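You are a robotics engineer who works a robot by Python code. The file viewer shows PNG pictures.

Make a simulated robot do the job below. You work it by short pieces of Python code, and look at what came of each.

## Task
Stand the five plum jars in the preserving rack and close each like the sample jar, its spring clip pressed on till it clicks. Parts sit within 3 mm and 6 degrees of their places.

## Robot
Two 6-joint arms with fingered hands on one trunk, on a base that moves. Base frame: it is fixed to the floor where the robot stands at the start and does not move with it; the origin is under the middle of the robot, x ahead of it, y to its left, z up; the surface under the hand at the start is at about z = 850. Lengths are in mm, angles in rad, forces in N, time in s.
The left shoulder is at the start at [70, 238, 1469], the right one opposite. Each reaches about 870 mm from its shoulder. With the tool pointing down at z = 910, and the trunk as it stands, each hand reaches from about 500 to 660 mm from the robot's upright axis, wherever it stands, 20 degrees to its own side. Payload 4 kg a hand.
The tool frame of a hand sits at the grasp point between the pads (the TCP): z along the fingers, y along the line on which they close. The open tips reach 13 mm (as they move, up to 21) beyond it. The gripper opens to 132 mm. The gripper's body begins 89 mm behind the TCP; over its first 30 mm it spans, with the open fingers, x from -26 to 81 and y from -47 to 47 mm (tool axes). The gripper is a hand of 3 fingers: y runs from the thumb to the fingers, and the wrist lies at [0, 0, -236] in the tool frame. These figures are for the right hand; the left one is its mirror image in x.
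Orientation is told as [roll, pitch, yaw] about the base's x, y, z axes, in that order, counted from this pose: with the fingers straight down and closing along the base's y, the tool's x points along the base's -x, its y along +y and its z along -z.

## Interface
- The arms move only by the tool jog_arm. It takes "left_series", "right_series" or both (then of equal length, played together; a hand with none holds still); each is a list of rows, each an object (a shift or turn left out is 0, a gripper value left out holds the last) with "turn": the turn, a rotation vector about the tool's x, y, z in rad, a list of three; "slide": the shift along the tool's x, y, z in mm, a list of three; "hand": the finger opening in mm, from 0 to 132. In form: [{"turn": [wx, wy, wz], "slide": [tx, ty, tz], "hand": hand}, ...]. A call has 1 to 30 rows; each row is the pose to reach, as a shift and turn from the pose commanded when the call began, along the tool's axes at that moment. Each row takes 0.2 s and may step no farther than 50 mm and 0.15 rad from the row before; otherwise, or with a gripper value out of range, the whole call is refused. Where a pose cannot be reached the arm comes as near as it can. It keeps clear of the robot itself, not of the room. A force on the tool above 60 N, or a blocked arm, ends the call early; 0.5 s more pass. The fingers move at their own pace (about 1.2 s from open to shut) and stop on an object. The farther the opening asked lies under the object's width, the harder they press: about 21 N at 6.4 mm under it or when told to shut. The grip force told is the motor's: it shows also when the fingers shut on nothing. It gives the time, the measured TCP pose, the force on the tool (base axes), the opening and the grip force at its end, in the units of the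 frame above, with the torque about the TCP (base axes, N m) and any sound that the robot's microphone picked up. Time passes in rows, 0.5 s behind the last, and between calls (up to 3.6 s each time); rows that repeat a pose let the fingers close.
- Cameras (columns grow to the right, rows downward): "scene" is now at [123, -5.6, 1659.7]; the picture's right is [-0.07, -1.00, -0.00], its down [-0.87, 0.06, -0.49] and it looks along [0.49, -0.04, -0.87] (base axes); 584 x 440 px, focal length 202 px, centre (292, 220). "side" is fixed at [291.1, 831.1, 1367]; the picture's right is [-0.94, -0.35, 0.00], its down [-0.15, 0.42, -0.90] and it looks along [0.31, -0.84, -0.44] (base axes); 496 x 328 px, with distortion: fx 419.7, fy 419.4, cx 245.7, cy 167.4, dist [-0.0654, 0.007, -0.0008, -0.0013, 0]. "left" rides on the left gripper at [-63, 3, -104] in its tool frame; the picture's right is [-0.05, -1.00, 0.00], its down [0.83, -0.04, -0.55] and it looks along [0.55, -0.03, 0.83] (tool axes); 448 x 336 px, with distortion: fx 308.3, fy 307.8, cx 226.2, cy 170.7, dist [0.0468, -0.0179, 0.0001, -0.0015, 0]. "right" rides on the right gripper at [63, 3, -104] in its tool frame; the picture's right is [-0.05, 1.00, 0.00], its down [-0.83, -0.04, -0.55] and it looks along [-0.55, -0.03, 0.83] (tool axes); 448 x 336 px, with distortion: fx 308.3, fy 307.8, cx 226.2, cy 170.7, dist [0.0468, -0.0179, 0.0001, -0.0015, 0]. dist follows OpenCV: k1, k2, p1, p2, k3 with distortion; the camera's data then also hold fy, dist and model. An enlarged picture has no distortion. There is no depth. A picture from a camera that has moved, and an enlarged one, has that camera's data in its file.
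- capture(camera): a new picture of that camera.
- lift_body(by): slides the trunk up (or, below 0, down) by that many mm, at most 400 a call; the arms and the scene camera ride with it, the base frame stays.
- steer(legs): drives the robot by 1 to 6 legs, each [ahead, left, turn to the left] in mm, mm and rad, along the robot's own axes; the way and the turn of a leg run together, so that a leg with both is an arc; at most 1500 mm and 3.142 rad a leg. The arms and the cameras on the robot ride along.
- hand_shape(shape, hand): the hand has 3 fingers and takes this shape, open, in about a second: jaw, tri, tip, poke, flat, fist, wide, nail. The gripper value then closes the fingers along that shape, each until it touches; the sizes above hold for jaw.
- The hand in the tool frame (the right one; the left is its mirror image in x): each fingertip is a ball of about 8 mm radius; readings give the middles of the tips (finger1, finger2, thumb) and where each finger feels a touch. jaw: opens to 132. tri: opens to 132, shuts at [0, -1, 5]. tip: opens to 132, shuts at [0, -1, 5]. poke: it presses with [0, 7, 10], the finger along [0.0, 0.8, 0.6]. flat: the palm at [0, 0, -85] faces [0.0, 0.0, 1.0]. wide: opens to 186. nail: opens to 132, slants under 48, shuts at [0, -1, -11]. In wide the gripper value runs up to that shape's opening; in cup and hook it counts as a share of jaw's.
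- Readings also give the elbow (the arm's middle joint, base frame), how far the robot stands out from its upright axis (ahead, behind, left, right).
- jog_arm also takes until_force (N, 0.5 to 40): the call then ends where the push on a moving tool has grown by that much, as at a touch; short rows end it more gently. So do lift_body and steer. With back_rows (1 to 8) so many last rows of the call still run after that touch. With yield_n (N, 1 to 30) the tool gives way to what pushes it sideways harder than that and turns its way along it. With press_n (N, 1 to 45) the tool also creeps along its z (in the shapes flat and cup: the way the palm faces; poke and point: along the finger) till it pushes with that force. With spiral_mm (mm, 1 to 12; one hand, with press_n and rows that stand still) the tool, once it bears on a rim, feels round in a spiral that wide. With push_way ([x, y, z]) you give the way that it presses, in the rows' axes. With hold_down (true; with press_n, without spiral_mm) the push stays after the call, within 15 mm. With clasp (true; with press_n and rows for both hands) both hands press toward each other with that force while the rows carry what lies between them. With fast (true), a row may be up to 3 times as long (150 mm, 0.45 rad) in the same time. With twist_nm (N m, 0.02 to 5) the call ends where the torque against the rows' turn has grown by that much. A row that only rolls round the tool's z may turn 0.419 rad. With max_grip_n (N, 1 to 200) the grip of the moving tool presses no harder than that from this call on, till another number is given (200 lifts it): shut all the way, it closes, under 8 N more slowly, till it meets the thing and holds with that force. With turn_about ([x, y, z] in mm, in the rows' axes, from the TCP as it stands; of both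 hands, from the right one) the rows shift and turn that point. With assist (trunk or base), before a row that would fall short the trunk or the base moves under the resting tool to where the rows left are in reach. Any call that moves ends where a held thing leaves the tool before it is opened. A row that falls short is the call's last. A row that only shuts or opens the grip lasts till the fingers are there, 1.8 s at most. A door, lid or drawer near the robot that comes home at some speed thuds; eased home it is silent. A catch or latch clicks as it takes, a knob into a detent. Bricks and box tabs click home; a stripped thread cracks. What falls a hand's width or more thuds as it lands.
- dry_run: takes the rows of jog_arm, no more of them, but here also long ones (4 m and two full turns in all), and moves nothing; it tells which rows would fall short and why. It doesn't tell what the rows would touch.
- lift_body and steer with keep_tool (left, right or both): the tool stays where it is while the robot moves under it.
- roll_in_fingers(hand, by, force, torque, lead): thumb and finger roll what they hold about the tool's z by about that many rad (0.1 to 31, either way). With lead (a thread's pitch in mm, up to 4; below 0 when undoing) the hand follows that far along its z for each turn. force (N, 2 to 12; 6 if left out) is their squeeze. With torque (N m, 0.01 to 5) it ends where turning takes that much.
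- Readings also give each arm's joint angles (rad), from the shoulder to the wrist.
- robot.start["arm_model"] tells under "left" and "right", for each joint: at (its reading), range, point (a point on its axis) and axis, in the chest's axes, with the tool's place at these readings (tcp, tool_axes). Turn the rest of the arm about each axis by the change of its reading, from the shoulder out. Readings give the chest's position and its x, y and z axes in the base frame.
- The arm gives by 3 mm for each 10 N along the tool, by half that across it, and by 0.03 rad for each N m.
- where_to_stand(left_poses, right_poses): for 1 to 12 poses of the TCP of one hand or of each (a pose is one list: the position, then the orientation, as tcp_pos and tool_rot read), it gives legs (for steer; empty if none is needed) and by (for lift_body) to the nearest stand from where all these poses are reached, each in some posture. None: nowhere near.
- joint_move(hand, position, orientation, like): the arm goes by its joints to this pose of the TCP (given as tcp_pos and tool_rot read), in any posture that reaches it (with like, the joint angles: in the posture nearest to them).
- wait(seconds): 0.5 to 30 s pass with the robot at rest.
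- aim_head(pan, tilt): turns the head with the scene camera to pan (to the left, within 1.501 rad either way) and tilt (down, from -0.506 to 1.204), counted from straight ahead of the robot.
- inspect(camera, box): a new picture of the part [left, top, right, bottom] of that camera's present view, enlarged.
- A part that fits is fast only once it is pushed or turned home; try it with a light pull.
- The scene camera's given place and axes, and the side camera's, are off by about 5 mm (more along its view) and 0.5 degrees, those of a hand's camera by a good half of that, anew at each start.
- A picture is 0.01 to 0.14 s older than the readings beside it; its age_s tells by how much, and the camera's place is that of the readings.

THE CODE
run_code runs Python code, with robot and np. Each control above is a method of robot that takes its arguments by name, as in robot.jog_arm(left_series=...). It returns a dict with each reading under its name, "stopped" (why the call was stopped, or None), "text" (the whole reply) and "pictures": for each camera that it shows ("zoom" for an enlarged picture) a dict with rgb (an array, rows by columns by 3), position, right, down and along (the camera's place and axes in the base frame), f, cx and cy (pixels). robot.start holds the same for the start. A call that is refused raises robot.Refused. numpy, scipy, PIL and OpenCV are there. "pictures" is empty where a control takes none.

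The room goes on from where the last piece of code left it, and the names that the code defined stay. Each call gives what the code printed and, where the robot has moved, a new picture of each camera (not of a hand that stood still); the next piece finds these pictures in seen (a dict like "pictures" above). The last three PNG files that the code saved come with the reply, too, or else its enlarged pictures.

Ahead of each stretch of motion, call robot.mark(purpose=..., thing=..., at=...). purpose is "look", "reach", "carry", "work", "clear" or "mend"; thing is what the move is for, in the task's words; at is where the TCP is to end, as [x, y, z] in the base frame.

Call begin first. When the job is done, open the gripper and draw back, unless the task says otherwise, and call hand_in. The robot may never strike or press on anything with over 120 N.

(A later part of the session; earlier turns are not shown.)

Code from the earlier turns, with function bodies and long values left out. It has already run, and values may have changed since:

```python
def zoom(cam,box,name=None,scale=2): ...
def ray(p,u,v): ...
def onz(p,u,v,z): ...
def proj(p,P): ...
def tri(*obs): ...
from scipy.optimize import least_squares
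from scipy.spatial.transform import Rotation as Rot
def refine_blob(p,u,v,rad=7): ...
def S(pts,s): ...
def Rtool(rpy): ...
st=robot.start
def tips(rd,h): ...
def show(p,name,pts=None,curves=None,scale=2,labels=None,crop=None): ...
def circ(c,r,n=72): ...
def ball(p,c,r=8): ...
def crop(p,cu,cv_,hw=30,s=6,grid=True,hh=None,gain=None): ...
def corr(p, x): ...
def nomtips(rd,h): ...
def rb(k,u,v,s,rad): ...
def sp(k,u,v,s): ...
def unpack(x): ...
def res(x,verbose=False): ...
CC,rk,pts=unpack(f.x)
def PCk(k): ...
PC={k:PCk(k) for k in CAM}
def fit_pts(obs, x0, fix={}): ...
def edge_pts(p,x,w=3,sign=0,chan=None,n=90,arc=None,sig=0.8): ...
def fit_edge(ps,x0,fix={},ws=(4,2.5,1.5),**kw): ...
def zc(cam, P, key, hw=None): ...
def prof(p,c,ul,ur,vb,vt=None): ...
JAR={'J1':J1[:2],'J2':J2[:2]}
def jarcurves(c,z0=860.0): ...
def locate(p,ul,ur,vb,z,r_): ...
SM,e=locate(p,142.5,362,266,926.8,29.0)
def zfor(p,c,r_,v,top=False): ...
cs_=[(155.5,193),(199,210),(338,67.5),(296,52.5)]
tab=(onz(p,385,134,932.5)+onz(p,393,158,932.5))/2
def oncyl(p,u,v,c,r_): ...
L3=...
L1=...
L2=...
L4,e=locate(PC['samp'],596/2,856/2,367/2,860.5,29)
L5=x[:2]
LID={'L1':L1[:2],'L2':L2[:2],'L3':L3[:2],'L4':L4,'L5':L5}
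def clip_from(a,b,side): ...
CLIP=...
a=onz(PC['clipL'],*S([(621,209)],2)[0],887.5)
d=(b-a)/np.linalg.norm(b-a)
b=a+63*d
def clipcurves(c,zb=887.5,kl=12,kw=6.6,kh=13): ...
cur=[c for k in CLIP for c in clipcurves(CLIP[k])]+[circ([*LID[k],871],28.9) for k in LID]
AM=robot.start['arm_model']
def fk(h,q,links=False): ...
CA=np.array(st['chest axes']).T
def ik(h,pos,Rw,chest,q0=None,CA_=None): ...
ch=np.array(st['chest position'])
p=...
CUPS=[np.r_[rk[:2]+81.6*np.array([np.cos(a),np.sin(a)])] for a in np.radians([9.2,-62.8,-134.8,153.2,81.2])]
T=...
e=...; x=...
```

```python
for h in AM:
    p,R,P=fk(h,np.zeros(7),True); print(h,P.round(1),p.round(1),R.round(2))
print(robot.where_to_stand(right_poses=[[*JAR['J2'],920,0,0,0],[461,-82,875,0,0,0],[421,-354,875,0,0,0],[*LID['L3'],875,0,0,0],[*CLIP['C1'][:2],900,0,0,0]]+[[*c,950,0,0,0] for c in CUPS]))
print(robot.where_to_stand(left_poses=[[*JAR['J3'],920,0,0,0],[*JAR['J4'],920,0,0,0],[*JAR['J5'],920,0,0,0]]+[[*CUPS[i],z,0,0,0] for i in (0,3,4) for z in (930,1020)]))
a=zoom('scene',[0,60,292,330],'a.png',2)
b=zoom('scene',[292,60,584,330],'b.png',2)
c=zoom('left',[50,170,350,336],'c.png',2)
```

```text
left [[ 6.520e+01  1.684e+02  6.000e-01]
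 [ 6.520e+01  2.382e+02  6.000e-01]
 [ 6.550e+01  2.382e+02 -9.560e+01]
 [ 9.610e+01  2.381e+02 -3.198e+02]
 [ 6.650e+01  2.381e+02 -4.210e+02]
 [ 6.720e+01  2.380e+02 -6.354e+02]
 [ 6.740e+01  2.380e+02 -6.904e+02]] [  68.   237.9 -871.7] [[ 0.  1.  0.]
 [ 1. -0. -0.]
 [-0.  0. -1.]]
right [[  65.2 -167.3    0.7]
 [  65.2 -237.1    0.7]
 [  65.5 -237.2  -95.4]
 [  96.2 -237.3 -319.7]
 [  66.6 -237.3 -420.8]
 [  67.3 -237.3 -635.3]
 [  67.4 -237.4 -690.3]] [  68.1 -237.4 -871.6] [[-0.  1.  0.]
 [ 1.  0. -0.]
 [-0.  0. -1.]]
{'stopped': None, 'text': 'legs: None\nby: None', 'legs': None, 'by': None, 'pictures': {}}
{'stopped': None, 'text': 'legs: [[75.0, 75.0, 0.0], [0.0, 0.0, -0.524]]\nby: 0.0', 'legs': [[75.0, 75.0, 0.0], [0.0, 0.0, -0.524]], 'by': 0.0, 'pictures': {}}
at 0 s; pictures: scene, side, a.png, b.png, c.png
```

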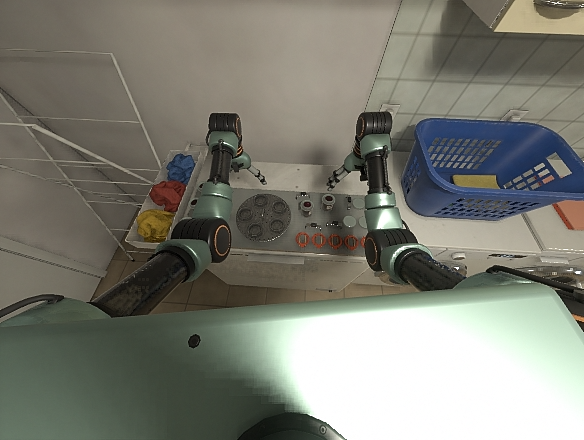

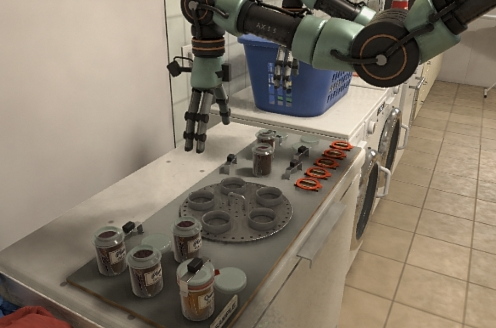

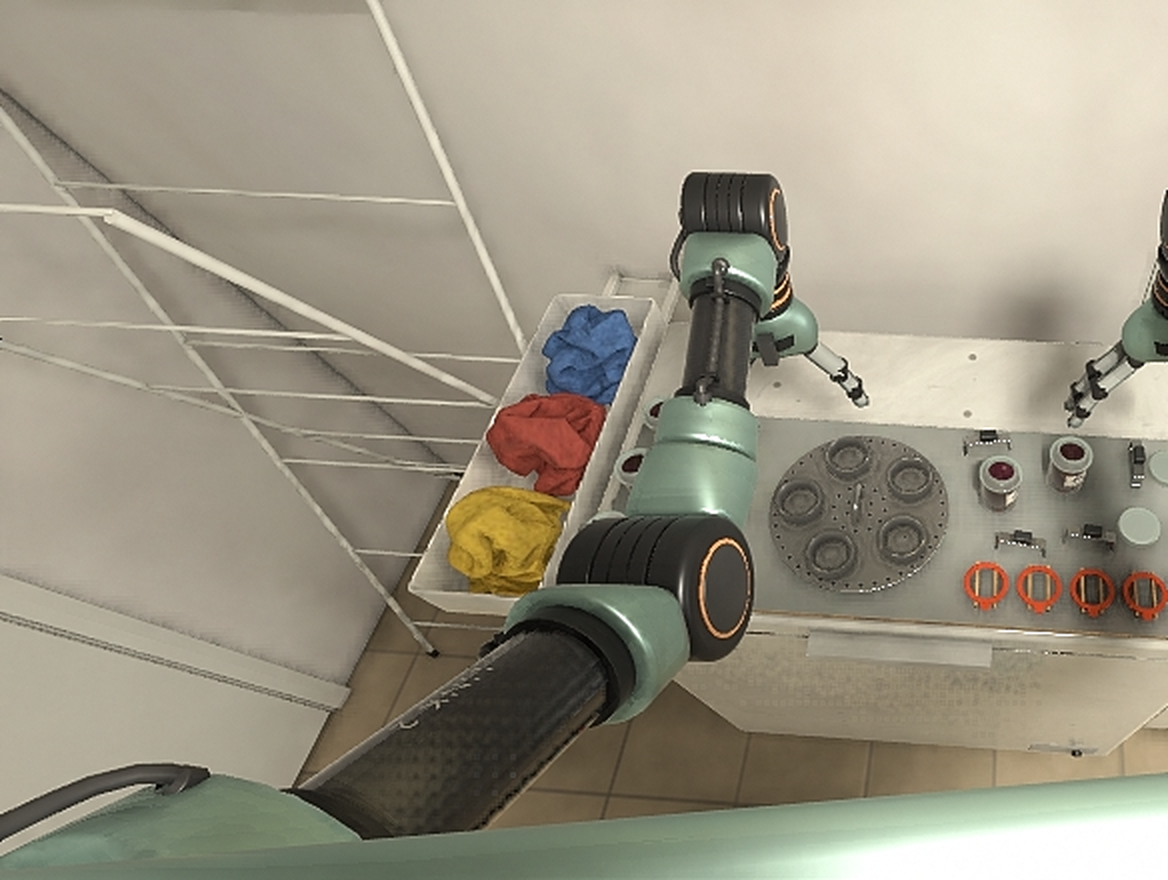

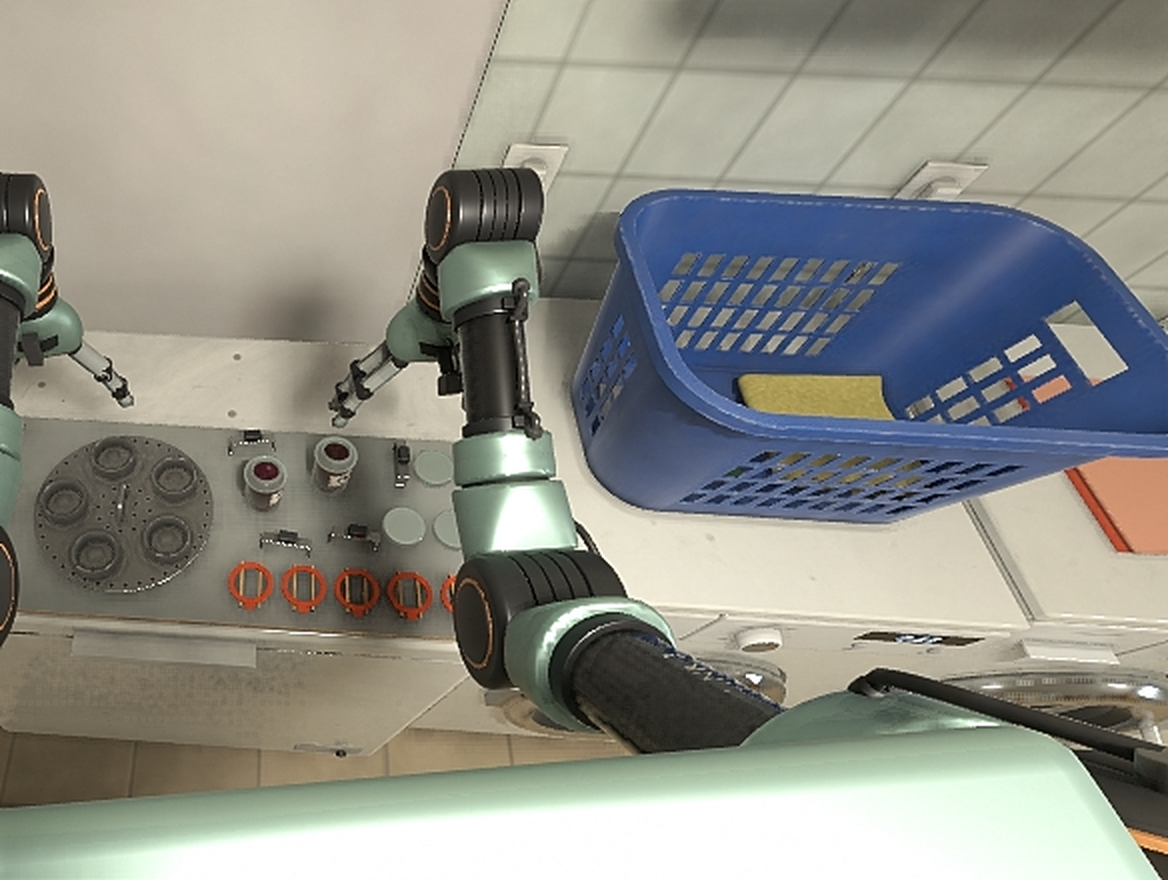

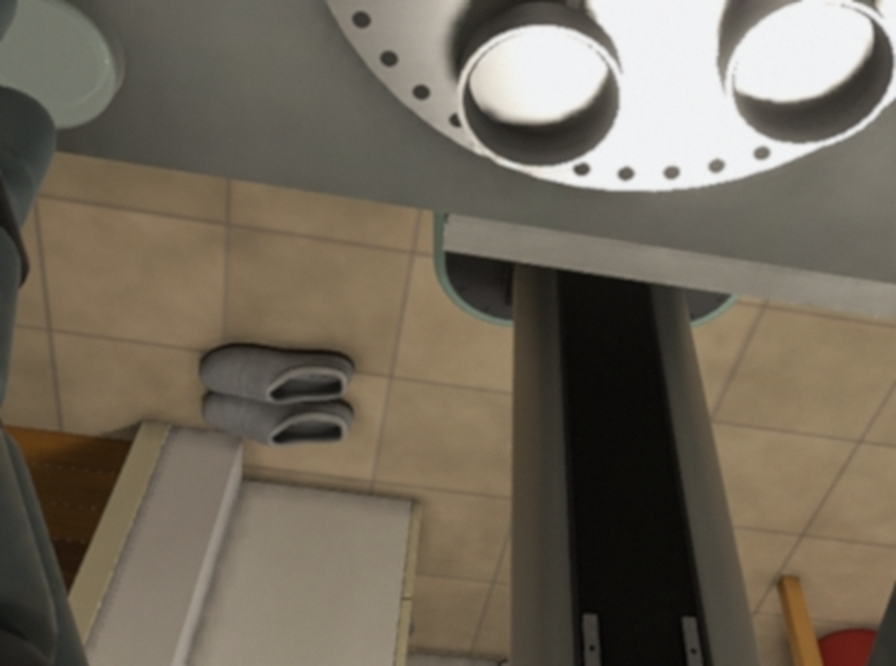

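```python
ca=corr(a,CC['scene']);cb=corr(b,CC['scene']);cc_=corr(c,CC['left'])
print('slippers',onz(cc_,354/2,370/2,20).round(),onz(cc_,205/2,350/2,20).round())
for z in (150,250): print('base',z,[onz(cc_,u/2,v/2,z).round() for u,v in ((434,250),(510,323),(737,297),(434,212))])
print('counter foot',onz(ca,748/2,732/2,0).round(),onz(ca,1107/2,755/2,0).round())
print('handle',onz(cc_,446/2,252/2,800).round(),onz(ca,810/2,655/2,800).round(),onz(ca,988/2,667/2,800).round())
print('mat front',onz(PC['sc_rack'],10,408,860).round(),onz(PC['sc_rack'],560,438,860).round())
print('dry rack foot',onz(ca,435/2,655/2,0).round(), 'wall foot',onz(ca,350/2,690/2,0).round(),onz(ca,300/2,790/2,0).round())
print('bin',[onz(ca,u/2,v/2,750).round() for u,v in ((410,592),(555,297),(655,298))])
print('basket bottom',onz(cb,600/2,490/2,870).round(),onz(cb,575/2,390/2,870).round(),'top',onz(cb,690/2,400/2,1130).round(),onz(cb,618/2,230/2,1130).round())
print('wall',onz(ca,900/2,336/2,851).round())
# fast IK
def fast_setup(h):
    S0=np.array([65.2,238.2 if h=='left' else -237.1,0.65]); q4=np.linspace(0.25,2.51,200); W=[];F=[]
    for a in q4:
        p,R,P=fk(h,[0,0,0,a,0,0,0],True); W.append(P[5]-S0); F.append((P[5]-P[4])/np.linalg.norm(P[5]-P[4]))
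    return S0,q4,np.array(W),np.array(F)
FS={h:fast_setup(h) for h in AM}
def margins(h,P,stand):
    # P: Nx3 tcp, tool vertical; stand (x,y,th,dz) -> q2 margin, q4, wrist pitch
    S0,q4,W,F=FS[h]; x,y,th,dz=stand
    d=np.array(P,float)+[0,0,236]-[x,y,1469+dz+4.5]; c,s=np.cos(th),np.sin(th)
    d=np.stack([c*d[:,0]+s*d[:,1]-6,-s*d[:,0]+c*d[:,1],d[:,2]],1)-S0
    L=np.linalg.norm(d,axis=1); Ln=np.linalg.norm(W,axis=1)
    a=np.interp(-L,-Ln,q4); over=L-Ln[0]
    wx=np.interp(a,q4,W[:,0]); wz=np.interp(a,q4,W[:,2]); fx=np.interp(a,q4,F[:,0]); fz=np.interp(a,q4,F[:,2])
    out=d[:,1]*(1 if h=='left' else -1)
    s2=out/(-wz); q2=np.arcsin(np.clip(s2,-1,1))
    q1=np.arctan2(d[:,0],-d[:,2])-np.arctan2(wx,-wz*np.cos(q2))
    fzz=fx*np.sin(q1)+fz*np.cos(q2)*np.cos(q1)
    return q2,a,np.arccos(-fzz),over,s2,q1
def score(h,P,stand):
    q2,a,wp,over,s2,q1=margins(h,P,stand)
    return np.min(np.stack([(q2+0.401)*2.0,(0.93-s2)*1.5,(a-0.35)*0.6-np.maximum(over,0)/100,2.007-wp,wp-0.25,2.5-a,q1+1.15]),0)
RINGS={'R%d'%(i+1):np.array([461.05,-81.9])+i*np.array([-10.0,-67.95]) for i in range(5)}
PR=[[*JAR[n],z] for n in('J1','J2') for z in (925,1000)]+[[*RINGS[n],z] for n in RINGS for z in (875,950)]+[[*LID[n],875] for n in('L1','L2','L3')]+[[*CLIP[n][:2],900] for n in('C1','C2','C3','C4')]
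PCUP=[[*c,z] for c in CUPS for z in (935,1010)]
PL=[[*JAR[n],z] for n in('J3','J4','J5') for z in (925,1020)]
PL2=[[*LID[n],z] for n in('L4','L5') for z in (875,1000)]+[[*CLIP['C5'][:2],900]]
def front(y): return 395+0.148*y
def search(h,P,clear=290,ths=np.arange(-.7,.8,.1),top=5,dzs=(25,0,-30,-60,-90,-120,-150)):
    out=[]
    for y in range(-200,500,25):
        for x in np.arange(-50,front(y)-clear+1,20):
            for th in ths:
                for dz in dzs:
                    out.append((score(h,P,(x,y,th,dz)).min(),x,y,round(th,2),dz))
    out.sort(reverse=True); return [tuple(np.round(o,2).tolist()) for o in out[:top]]
print('R all',search('right',PR+PCUP+PL+PL2))
print('R all but jars',search('right',PR+PCUP+PL2))
print('R right',search('right',PR+PCUP))
print('L',search('left',PL+[[*CUPS[i],z] for i in (0,3,4) for z in (930,1020)]+PL2))
```

```text
slippers [-567.  366.   20.] [-531.  622.   20.]
base 150 [array([-175.,  215.,  150.]), array([-312.,  100.,  150.]), array([-242., -233.,  150.]), array([-107.,  215.,  150.])]
base 250 [array([-92., 207., 250.]), array([-215.,  103.,  250.]), array([-152., -197.,  250.]), array([-30., 207., 250.])]
counter foot [485. 455.   0.] [ 363. -409.    0.]
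handle [369. 157. 800.] [405. 158. 800.] [370. -79. 800.]
mat front [448. 218. 860.] [ 397. -161.  860.]
dry rack foot [ 741. 1271.    0.] wall foot [ 665. 1456.    0.] [ 433. 1488.    0.]
bin [array([563., 760., 750.]), array([1172.,  674.,  750.]), array([1155.,  482.,  750.])]
basket bottom [ 565. -589.  870.] [ 744. -615.  870.] top [ 518. -529. 1130.] [ 780. -553. 1130.]
wall [922.  12. 851.]
R all [(-0.35, 70.0, 225.0, 0.4, 0.0), (-0.38, 90.0, 200.0, 0.4, 0.0), (-0.39, 90.0, 225.0, 0.4, 0.0), (-0.39, 70.0, 250.0, 0.3, -30.0), (-0.39, 90.0, 225.0, 0.4, 25.0)]
R all but jars [(-0.35, 70.0, 225.0, 0.4, 0.0), (-0.35, 70.0, 200.0, 0.4, 0.0), (-0.36, 90.0, 200.0, 0.4, 25.0), (-0.38, 90.0, 200.0, 0.4, 0.0), (-0.39, 90.0, 225.0, 0.4, 0.0)]
R right [(-0.07, 50.0, -125.0, 0.7, 25.0), (-0.07, 50.0, -50.0, 0.5, 25.0), (-0.07, 30.0, 75.0, 0.3, 25.0), (-0.08, 50.0, 75.0, 0.3, 25.0), (-0.08, 70.0, -125.0, 0.7, 25.0)]
L [(0.15, 70.0, 300.0, -0.7, 25.0), (0.14, 50.0, 275.0, -0.7, 25.0), (0.14, 70.0, 275.0, -0.7, 25.0), (0.13, 70.0, 225.0, -0.6, 25.0), (0.13, 70.0, 175.0, -0.5, 25.0)]
at 0 s; pictures: none, as the robot has not moved
```

```python
def table(h,P,stand,names=None):
    q2,a,wp,over,s2,q1=margins(h,P,stand); sc=score(h,P,stand)
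    for i,p in enumerate(P):
        print(np.round(p).astype(int),'q1 %.2f q2 %.2f q4 %.2f wp %.2f over %.0f  sc %.2f'%(q1[i],q2[i],a[i],wp[i],over[i],sc[i]))
table('right',PR+PCUP,(30,75,0.3,25))
print(ik('right',[514,118,1010],Rtool([0,0,0]),np.array([36,77,1494]),CA_=Rot.from_euler('z',.3).as_matrix()))
```

```text
[ 590 -112  925] q1 0.21 q2 0.25 q4 1.31 wp 1.53 over -97  sc 0.48
[ 590 -112 1000] q1 0.21 q2 0.30 q4 1.54 wp 1.75 over -141  sc 0.25
[ 614 -210  925] q1 0.25 q2 0.45 q4 1.16 wp 1.44 over -73  sc 0.48
[ 614 -210 1000] q1 0.21 q2 0.55 q4 1.41 wp 1.65 over -114  sc 0.36
[461 -82 875] q1 -0.14 q2 0.12 q4 1.59 wp 1.45 over -150  sc 0.56
[461 -82 950] q1 -0.17 q2 0.15 q4 1.85 wp 1.68 over -207  sc 0.33
[ 451 -150  875] q1 -0.23 q2 0.31 q4 1.63 wp 1.39 over -158  sc 0.62
[ 451 -150  950] q1 -0.28 q2 0.42 q4 1.88 wp 1.58 over -216  sc 0.42
[ 441 -218  875] q1 -0.33 q2 0.51 q4 1.62 wp 1.29 over -156  sc 0.66
[ 441 -218  950] q1 -0.41 q2 0.70 q4 1.88 wp 1.40 over -214  sc 0.42
[ 431 -286  875] q1 -0.42 q2 0.70 q4 1.56 wp 1.14 over -145  sc 0.43
[ 431 -286  950] q1 -0.58 q2 0.99 q4 1.82 wp 1.14 over -201  sc 0.14
[ 421 -354  875] q1 -0.50 q2 0.85 q4 1.46 wp 1.00 over -124  sc 0.27
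[ 421 -354  950] q1 -0.80 q2 1.26 q4 1.72 wp 0.82 over -178  sc -0.04
[ 530 -301  875] q1 -0.05 q2 0.63 q4 1.21 wp 1.23 over -81  sc 0.51
[ 520 -368  875] q1 -0.08 q2 0.74 q4 1.09 wp 1.14 over -63  sc 0.39
[ 620 -363  875] q1 0.60 q2 0.60 q4 0.25 wp 1.02 over 1  sc -0.07
[ 677 -106  900] q1 0.63 q2 0.21 q4 0.59 wp 1.24 over -13  sc 0.14
[ 511 -135  900] q1 -0.05 q2 0.30 q4 1.53 wp 1.49 over -139  sc 0.52
[ 513 -227  900] q1 -0.12 q2 0.54 q4 1.48 wp 1.37 over -128  sc 0.62
[ 628 -315  900] q1 0.38 q2 0.58 q4 0.74 wp 1.24 over -24  sc 0.23
[667  95 935] q1 0.90 q2 -0.11 q4 0.25 wp 1.16 over 0  sc -0.06
[ 667   95 1010] q1 0.70 q2 -0.12 q4 0.86 wp 1.57 over -35  sc 0.30
[624   9 935] q1 0.44 q2 0.00 q4 1.06 wp 1.50 over -60  sc 0.43
[ 624    9 1010] q1 0.43 q2 0.00 q4 1.32 wp 1.75 over -99  sc 0.26
[529  24 935] q1 0.14 q2 -0.11 q4 1.47 wp 1.61 over -127  sc 0.40
[ 529   24 1010] q1 0.15 q2 -0.13 q4 1.69 wp 1.84 over -171  sc 0.16
[514 118 935] q1 0.20 q2 -0.33 q4 1.33 wp 1.54 over -101  sc 0.15
[ 514  118 1010] q1 0.20 q2 -0.39 q4 1.55 wp 1.76 over -143  sc 0.02
[599 162 935] q1 0.61 q2 -0.27 q4 0.72 wp 1.36 over -23  sc 0.22
[ 599  162 1010] q1 0.55 q2 -0.31 q4 1.06 wp 1.63 over -59  sc 0.18
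(array([ 0.19943806, -0.39445851,  0.        ,  1.56748675, -0.39386297,
       -1.77048411, -1.26944547]), np.float64(2.450157856635206e-13), np.float64(0.006971488172149765))
at 0 s; pictures: none, as the robot has not moved
```

```python
def front(y): return 400+0.148*y
def search(h,P,clear=300,ths=np.arange(-.6,.7,.05),top=4,dzs=(20,0,-20,-40,-60,-90,-120),ys=range(-150,450,25)):
    out=[]
    for y in ys:
        for x in np.arange(front(y)-clear,-20,-20):
            for th in ths:
                for dz in dzs:
                    out.append((score(h,P,(x,y,th,dz)).min(),x,y,round(th,2),dz))
    out.sort(reverse=True); return [tuple(np.round(o,2).tolist()) for o in out[:top]]
cupP=lambda ids,zs:[[*CUPS[i],z] for i in ids for z in zs]
PA=[[*JAR[n],z] for n in('J3','J4','J5') for z in (922,985)]+cupP((0,3,4),(930,985))
PB=[[*JAR[n],z] for n in('J1','J2') for z in (922,985)]+[[*RINGS[n],z] for n in RINGS for z in (875,910)]+[[*LID[n],875] for n in('L1','L2','L3')]+[[*CLIP[n][:2],900] for n in('C2','C3','C4')]+cupP(range(5),(942,980))+cupP((1,2),(1015,))
PL2=[[*LID[n],z] for n in('L4','L5') for z in (875,985)]+[[*CLIP['C5'][:2],z] for z in (900,1000)]
for lim in (0.2,0.35,0.6):
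    print('A',lim,search('left',PA,ths=np.arange(-lim,0.01,.05),top=2))
    print('B',lim,search('right',PB,ths=np.arange(0,lim+.01,.05),top=2))
    print("A'",lim,search('left',PL2+cupP((3,4),(945,1010))+[[*CLIP['C2'][:2],z] for z in (900,)],ths=np.arange(-lim,0.01,.05),top=2))
    print("A' C1",lim,search('left',PL2+cupP((0,4),(945,1010))+[[*CLIP['C1'][:2],z] for z in (900,)],ths=np.arange(-lim,0.01,.05),top=2))
    print('C',lim,search('right',PL2+cupP((0,4),(945,1010))+[[*CLIP['C1'][:2],900]],ths=np.arange(0,lim+.01,.05),top=2))
```

```text
A 0.2 [(0.21, 103.7, 25.0, -0.2, 20.0), (0.17, 100.0, 0.0, -0.2, 20.0)]
B 0.2 [(-0.02, 129.6, 200.0, 0.2, 20.0), (-0.04, 105.9, 175.0, 0.2, 20.0)]
A' 0.2 [(-0.18, 81.5, -125.0, -0.2, -40.0), (-0.19, 61.5, -125.0, -0.2, -60.0)]
A' C1 0.2 [(0.05, 92.6, -50.0, -0.2, -20.0), (0.03, 88.9, -75.0, -0.2, -20.0)]
C 0.2 [(0.2, 162.9, 425.0, 0.2, 20.0), (0.18, 162.9, 425.0, 0.2, 0.0)]
A 0.35 [(0.22, 74.8, 100.0, -0.35, 20.0), (0.22, 87.4, 50.0, -0.25, 20.0)]
B 0.35 [(0.06, 27.4, 50.0, 0.35, 20.0), (0.05, 31.1, 75.0, 0.35, 20.0)]
A' 0.35 [(-0.08, 76.3, -25.0, -0.35, 20.0), (-0.09, 88.9, -75.0, -0.3, 20.0)]
A' C1 0.35 [(0.07, 92.6, -50.0, -0.25, 0.0), (0.05, 92.6, -50.0, -0.2, -20.0)]
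C 0.35 [(0.23, 162.9, 425.0, 0.3, 20.0), (0.23, 159.2, 400.0, 0.3, 20.0)]
A 0.6 [(0.23, 57.0, 250.0, -0.6, 20.0), (0.23, 53.3, 225.0, -0.6, 20.0)]
B 0.6 [(0.1, 48.9, -75.0, 0.6, 20.0), (0.08, 32.6, -50.0, 0.55, 20.0)]
A' 0.6 [(0.11, 38.5, 125.0, -0.6, 20.0), (0.09, 42.2, 150.0, -0.6, 20.0)]
A' C1 0.6 [(0.07, 92.6, -50.0, -0.25, 0.0), (0.05, 92.6, -50.0, -0.2, -20.0)]
C 0.6 [(0.23, 162.9, 425.0, 0.3, 20.0), (0.23, 131.8, 350.0, 0.4, 20.0)]
at 0 s; pictures: none, as the robot has not moved
```

```python
from scipy.optimize import minimize
def score(h,P,stand):
    q2,a,wp,over,s2,q1=margins(h,P,stand)
    return np.min(np.stack([(q2+0.401)*2.0,(0.95-s2)*1.5,(a-0.3)*0.6-np.maximum(over,0)/100,2.007-wp,wp-0.25,2.5-a,q1+1.15]),0)
def opt(h,groups,th,x0,clear=300):
    def g(v):
        x=min(v[0],front(v[1])-clear)
        return -min(score(h,P,(x,v[1],th,min(dz,15))).min() for P,dz in zip(groups,v[2:]))+1e-4*max(0,v[0]-x)+1e-4*sum(max(0,d-15) for d in v[2:])
    best=None
    for k in range(4):
        s=np.array(x0,float)+np.random.randn(len(x0))*20
        f=minimize(g,s,method='Nelder-Mead',options=dict(initial_simplex=np.vstack([s,s+25*np.eye(len(s))]),maxfev=500,xatol=1,fatol=1e-3))
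        if best is None or f.fun<best.fun: best=f
    return round(-best.fun,3),best.x.round()
G1=[[*JAR[n],z] for n in('J1','J2') for z in (922,985)]+[[*RINGS[n],z] for n in RINGS for z in (875,905)]+cupP(range(5),(945,975))
G2=[[*LID[n],875] for n in('L1','L2','L3')]+[[*CLIP[n][:2],900] for n in('C2','C3','C4')]+cupP((1,2),(950,1005))
for th in (0.2,0.3,0.4,0.5):
    print(th,'rings only',opt('right',[G1],th,[50,100,0]),'+cup0',opt('right',[G1,G2+cupP((0,),(950,1005))],th,[50,100,0,0]),'+cup3',opt('right',[G1,G2+cupP((3,),(950,1005))],th,[50,100,0,0]))
for th in (-0.15,-0.25,-0.35): print('A',th,opt('left',[PA],th,[80,50,0]))
for th in (0.2,0.3,0.4,0.5): print('C',th,opt('right',[PL2+cupP((3,4),(945,1015))+[[*CLIP['C1'][:2],900]]],th,[130,350,0]))
```

```text
0.2 rings only (np.float64(0.185), array([ 31., 153.,  17.])) +cup0 (np.float64(0.047), array([ 64., 149.,  15., -10.])) +cup3 (np.float64(0.042), array([103., 197.,  23.,  -6.]))
0.3 rings only (np.float64(0.14), array([23., 88., 17.])) +cup0 (np.float64(0.111), array([36., 93., 21.,  7.])) +cup3 (np.float64(0.09), array([ 39., 107.,  23.,   3.]))
0.4 rings only (np.float64(0.114), array([23., 26., 16.])) +cup0 (np.float64(0.11), array([23., 25., 60., 20.])) +cup3 (np.float64(0.106), array([19., 32., 30., 16.]))
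0.5 rings only (np.float64(0.066), array([-57., 183.,  21.])) +cup0 (np.float64(0.116), array([ 29., -31.,  24.,  12.])) +cup3 (np.float64(0.099), array([ 25., -26.,  20.,  83.]))
A -0.15 (np.float64(0.201), array([106.,  15.,  13.]))
A -0.25 (np.float64(0.218), array([78., 65., 19.]))
A -0.35 (np.float64(0.228), array([ 55., 122.,  16.]))
C 0.2 (np.float64(0.208), array([156., 426.,  17.]))
C 0.3 (np.float64(0.22), array([137., 384.,  15.]))
C 0.4 (np.float64(0.228), array([132., 340.,  16.]))
C 0.5 (np.float64(0.224), array([121., 293.,  15.]))
at 0 s; pictures: none, as the robot has not moved
```

```python
RD=robot.start
def keep(r):
    global RD
    RD=r; return r
def brief(r,h):
    print('t %.1f'%r['t'],h,r[h+'_tcp_pos'],r[h+'_tool_rot'],'F',r[h+'_ft_force'],'w',r[h+'_gripper_width'],'g',r[h+'_grip_force'],'stopped:',r['stopped'])
    print('   tips',r[h+'_fingertips'],'chest z',r['chest position'][2],{k:v for k,v in r.items() if any(s in k for s in('sound','touch','mean','heard','note'))})
def leg_to(x,y,th):
    x0,y0,t0=RD['robot x, y, heading']; d=th-t0; a=t0+d/2; k=1 if abs(d)<1e-6 else (d/2)/np.sin(d/2)
    return [float(k*(np.cos(a)*(x-x0)+np.sin(a)*(y-y0))),float(k*(-np.sin(a)*(x-x0)+np.cos(a)*(y-y0))),float(d)]
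def rounded(wps,rad):
    wps=[np.array(w,float) for w in wps]; P=[wps[0]]; marks=[0]
    rad=[rad]*len(wps) if np.isscalar(rad) else [0]+list(rad)+[0]
    for i in range(1,len(wps)-1):
        a,b,c=wps[i-1],wps[i],wps[i+1]; la,lc=np.linalg.norm(a-b),np.linalg.norm(c-b)
        ra=min(rad[i],la*(0.95 if i==1 else .5)); rc=min(rad[i],lc*(0.95 if i==len(wps)-2 else .5))
        p0=b+(a-b)/la*ra; p2=b+(c-b)/lc*rc
        for j,t in enumerate(np.linspace(0,1,21)):
            P.append((1-t)**2*p0+2*t*(1-t)*b+t*t*p2)
            if j==10: marks.append(len(P)-1)
    P.append(wps[-1]); marks.append(len(P)-1); P=np.array(P)
    s=np.r_[0,np.cumsum(np.linalg.norm(np.diff(P,axis=0),axis=1)+1e-9)]
    return P,s,s[marks]
def plan(h,wps,yaw=None,hand=None,rad=35,vmax=40,acc=12,vend=5,win=None,hwin=None,tail=(),rd=None):
    """smooth path from the present pose through wps; yaw and opening change on the way (win, hwin: way lengths from start / before the end)"""
    rd=rd or RD
    p0=np.array(rd[h+'_tcp_pos'],float); R0=Rtool(rd[h+'_tool_rot']); w0=rd[h+'_gripper_width']
    R1=R0 if yaw is None else Rtool([0,0,yaw])
    P,s,ms=rounded([p0]+list(wps),rad); L=s[-1]
    rv=Rot.from_matrix(R0.T@R1).as_rotvec(); ang=np.linalg.norm(rv)
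    a0,a1=(0,L) if win is None else (win[0],L-win[1])
    b0,b1=(a0,a1) if hwin is None else (hwin[0],L-hwin[1])
    def sm(x,a,b):
        t=np.clip((x-a)/max(b-a,1e-6),0,1); return 0.5*t+0.5*t*t*(3-2*t)
    g=np.linspace(0,L,400); ds=g[1]
    lim=np.minimum(vmax,0.135/np.maximum(np.gradient(sm(g,a0,a1),ds)*ang,1e-9))
    lim=np.minimum(lim,np.sqrt(2*acc*g+(acc/2)**2)); lim=np.minimum(lim,np.sqrt(2*acc*.6*(L-g)+(vend/2)**2))
    for i in range(1,len(g)): lim[i]=min(lim[i],np.sqrt(lim[i-1]**2+2*acc*ds))
    for i in range(len(g)-2,-1,-1): lim[i]=min(lim[i],np.sqrt(lim[i+1]**2+2*acc*ds))
    T=np.r_[0,np.cumsum(2*ds/(lim[1:]+lim[:-1]))]; n=int(np.ceil(T[-1]))
    sk=np.interp(np.arange(1,n+1)*T[-1]/n,T,g); rows=[]; W=[]
    for x in sk:
        p=np.array([np.interp(x,s,P[:,i]) for i in range(3)]); t=rv*sm(x,a0,a1)
        row={'slide':(R0.T@(p-p0)).round(2).tolist(),'turn':t.round(4).tolist()}
        if hand is not None and x>=b0: row['hand']=float(np.clip(w0+(hand-w0)*sm(x,b0,b1),0,132).round(1))
        rows.append(row); W.append(p)
    for w in tail: rows.append({'slide':rows[-1]['slide'],'turn':rows[-1]['turn'],'hand':w})
    plan.W=np.array(W)
    return rows
def go(h,rows,check=True,**kw):
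    if check:
        d=robot.dry_run(**{h+'_series':rows})
        if check=='print': print('dry:',d['text'])
        go.dry=d
    r=keep(robot.jog_arm(**{h+'_series':rows},**kw)); brief(r,h); return r
leg=leg_to(80,65,-0.25); print(leg)
robot.mark(purpose='reach',thing='plum jar',at=[*JAR['J3'].tolist(),922])
r=keep(robot.steer(legs=[leg])); print(r['text'])
rows=plan('left',[[*JAR['J3'],1030],[*JAR['J3'],975]],yaw=-0.25,hand=76,rad=50)
print(len(rows)); print(robot.dry_run(left_series=rows))
```

```text
[73.35037517313069, 72.19187289616424, -0.252]
t: 1.9
left_tcp_pos: [714.8, 35.9, 1064.2]
left_tool_rot: [-0.001, 0.002, -0.248]
left_ft_force: [-0.9, -0.4, 0.6]
left_wrist_torque: [0.01, 0.0, 0.0]
left_gripper_width: 131.8
left_grip_force: 0.1
left_shape: jaw
left_fingertips: [[-12.6, 74.0, 5.1], [11.8, 73.4, 5.2], [-0.3, -75.5, 4.1]]
left_joint angles: [0.742, -0.211, 0.0, 1.065, -0.161, -1.813, 1.677]
left_elbow: [418.6, 148.4, 1259.1]
right_tcp_pos: [568.8, -326.2, 1084.4]
right_tool_rot: [-0.001, 0.001, -0.25]
right_ft_force: [-1.2, -0.2, 0.6]
right_wrist_torque: [0.01, 0.01, -0.02]
right_gripper_width: 132.0
right_grip_force: 0.1
right_shape: jaw
right_fingertips: [[12.1, 74.2, 4.7], [-12.7, 74.8, 4.8], [-0.6, -75.2, 4.0]]
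right_joint angles: [0.56, 0.042, 0.0, 1.463, 0.038, -2.019, -1.578]
right_elbow: [275.5, -248.5, 1212.7]
trunk travel left (down, up): [-914.0, 26.0]
robot x, y, heading: [82.3, 61.1, -0.25]
stands out: [707.0, 254.0, 302.0, 339.0]
chest position: [86.9, 57.3, 1468.0]
chest axes: [[0.969, -0.2469, -0.004], [0.2469, 0.969, 0.0002], [0.0038, -0.0012, 1.0]]
head pan, tilt: [-0.073, 1.058]
11
{'stopped': None, 'text': 'every row is in reach\nleft fingertips at the last pose, as now bent (base frame): [[641.0, 336.0, 973.0], [617.0, 342.0, 973.0], [592.0, 195.0, 974.0]]', 'every row is in reach': '', 'left fingertips at the last pose, as now bent (base frame)': [[641.0, 336.0, 973.0], [617.0, 342.0, 973.0], [592.0, 195.0, 974.0]], 'pictures': {}}
at 2 s; pictures: scene, right, left, side
```

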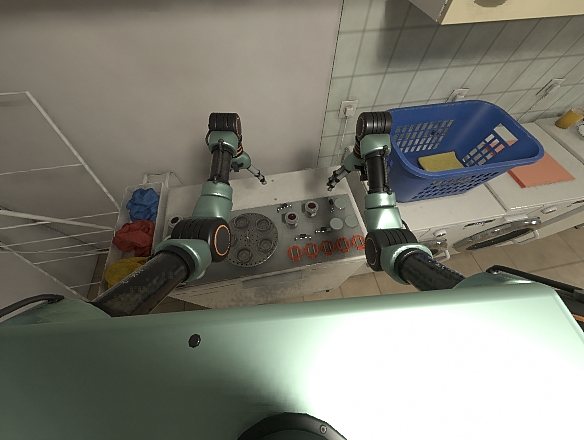

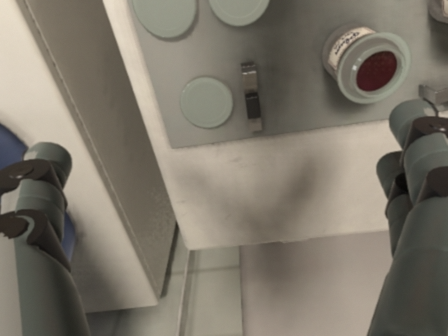

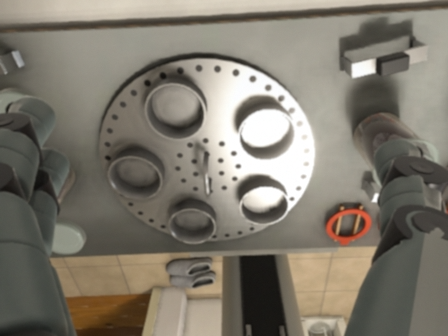

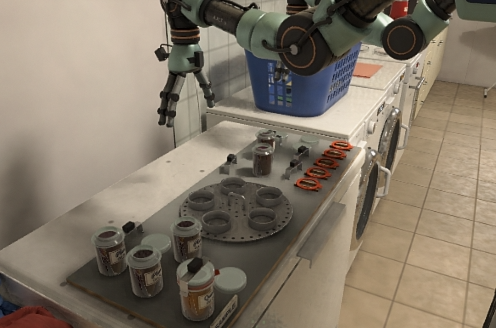

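```python
def snap(cam,P=None,hw=None,box=None):
    p0=corr(robot.capture(camera=cam)['pictures'][cam],CC[cam])
    if P is None and box is None: return p0
    if box is None:
        u,v=proj(p0,P)[0]; Hh,Ww=p0['rgb'].shape[:2]
        hw=hw or Ww/12; hh=hw*Hh/Ww
        u=np.clip(u,hw,Ww-hw); v=np.clip(v,hh,Hh-hh); box=[float(u-hw),float(v-hh),float(u+hw),float(v+hh)]
    return corr(zoom(cam,box),CC[cam])
HOLES=np.array([[rk[0]+rk[3]*np.cos(t+rk[6]),rk[1]+rk[3]*np.sin(t+rk[6]),rk[2]] for t in np.radians(np.arange(0,360,9))]+[[rk[0]+rk[4]*np.cos(t+rk[7]),rk[1]+rk[4]*np.sin(t+rk[7]),rk[2]] for t in np.radians(np.arange(21,381,30))])
cupc=[circ([*c,886.7],30.2) for c in CUPS]
p=snap('left',[*rk[:3]],125); show(p,'a.png',pts=HOLES,curves=cupc,scale=2.4)
p=snap('scene',[*rk[:3]]); show(p,'b.png',pts=HOLES,curves=cupc,scale=2)
TP=nomtips(RD,'left'); p=snap('side',TP.mean(0),45); show(p,'c.png',curves=[ball(p,t) for t in TP])
```

```text
at 2 s; pictures: a.png, b.png, c.png
```

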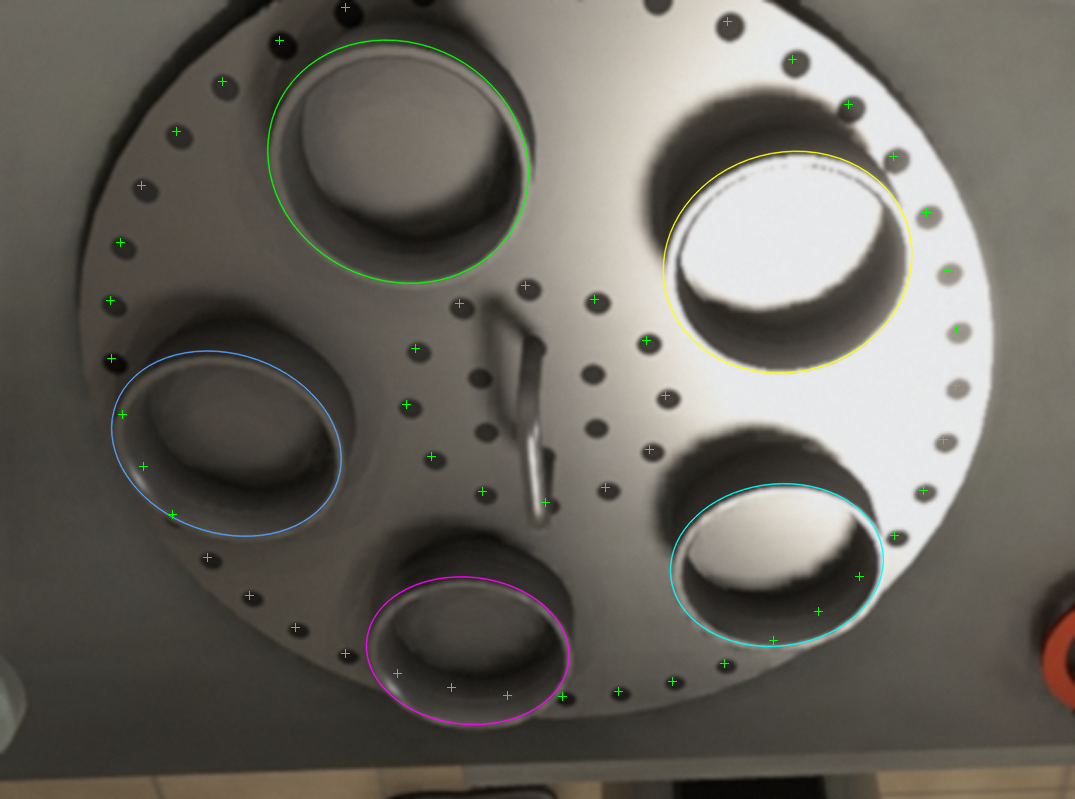

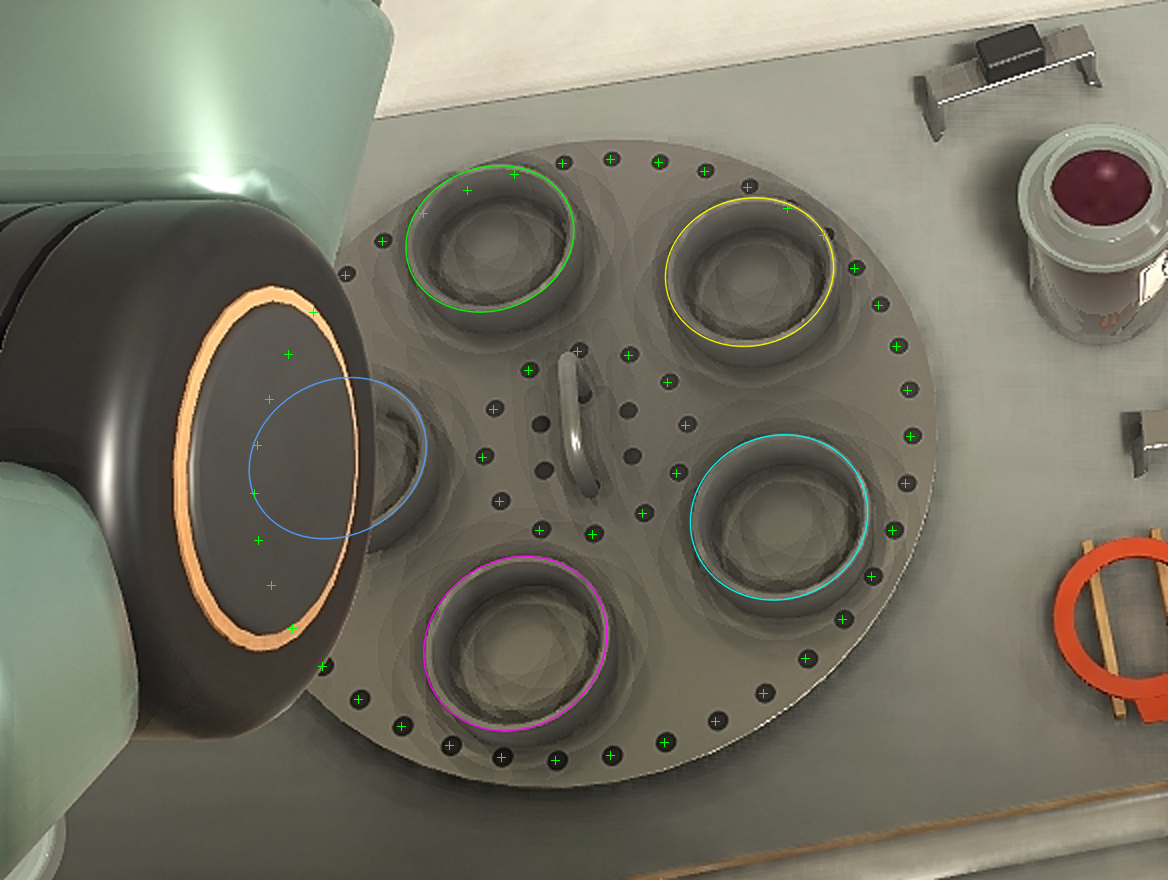

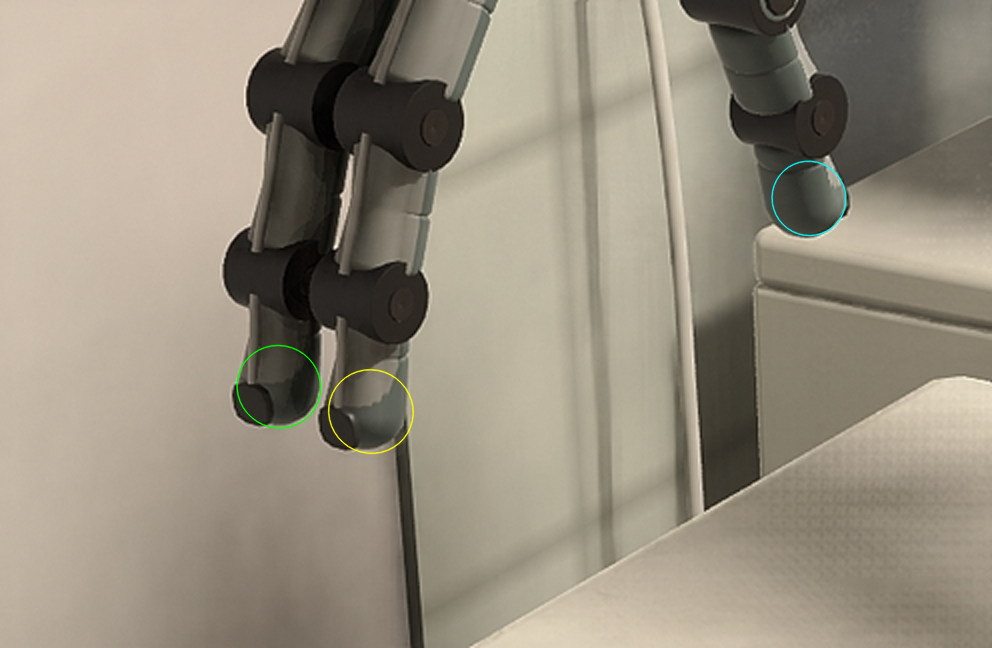

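```python
rows=plan('left',[[*JAR['J3'],1030],[*JAR['J3'],926]],yaw=-0.25,hand=76,rad=55,win=(0,90))
print(len(rows))
r=go('left',rows,check='print')
TP=tips(RD,'left'); p=snap('side',TP.mean(0)+[0,0,20],55); show(p,'a.png',curves=[ball(p,t) for t in TP]+jarcurves(JAR['J3']),scale=2.4)
p=snap('left'); show(p,'b.png',curves=[ball(p,t) for t in TP]+jarcurves(JAR['J3']),scale=2.4)
```

```text
13
dry: every row is in reach
left fingertips at the last pose, as now bent (base frame): [[641.0, 336.0, 924.0], [617.0, 342.0, 924.0], [592.0, 195.0, 925.0]]
t 5.0 left [610.7, 265.5, 941.7] [0.04, -0.005, -0.244] F [-4.0, -0.7, 29.2] w 74.0 g 0.0 stopped: None
   tips [[-12.2, 46.2, 3.3], [11.6, 46.0, 3.6], [-0.2, -47.0, 4.8]] chest z 1468.4 {'left_touch': [[-8.5, 47.6, 12.2], [15.0, 48.1, 13.4], None]}
at 5 s; pictures: scene, right, left, side, a.png, b.png
```

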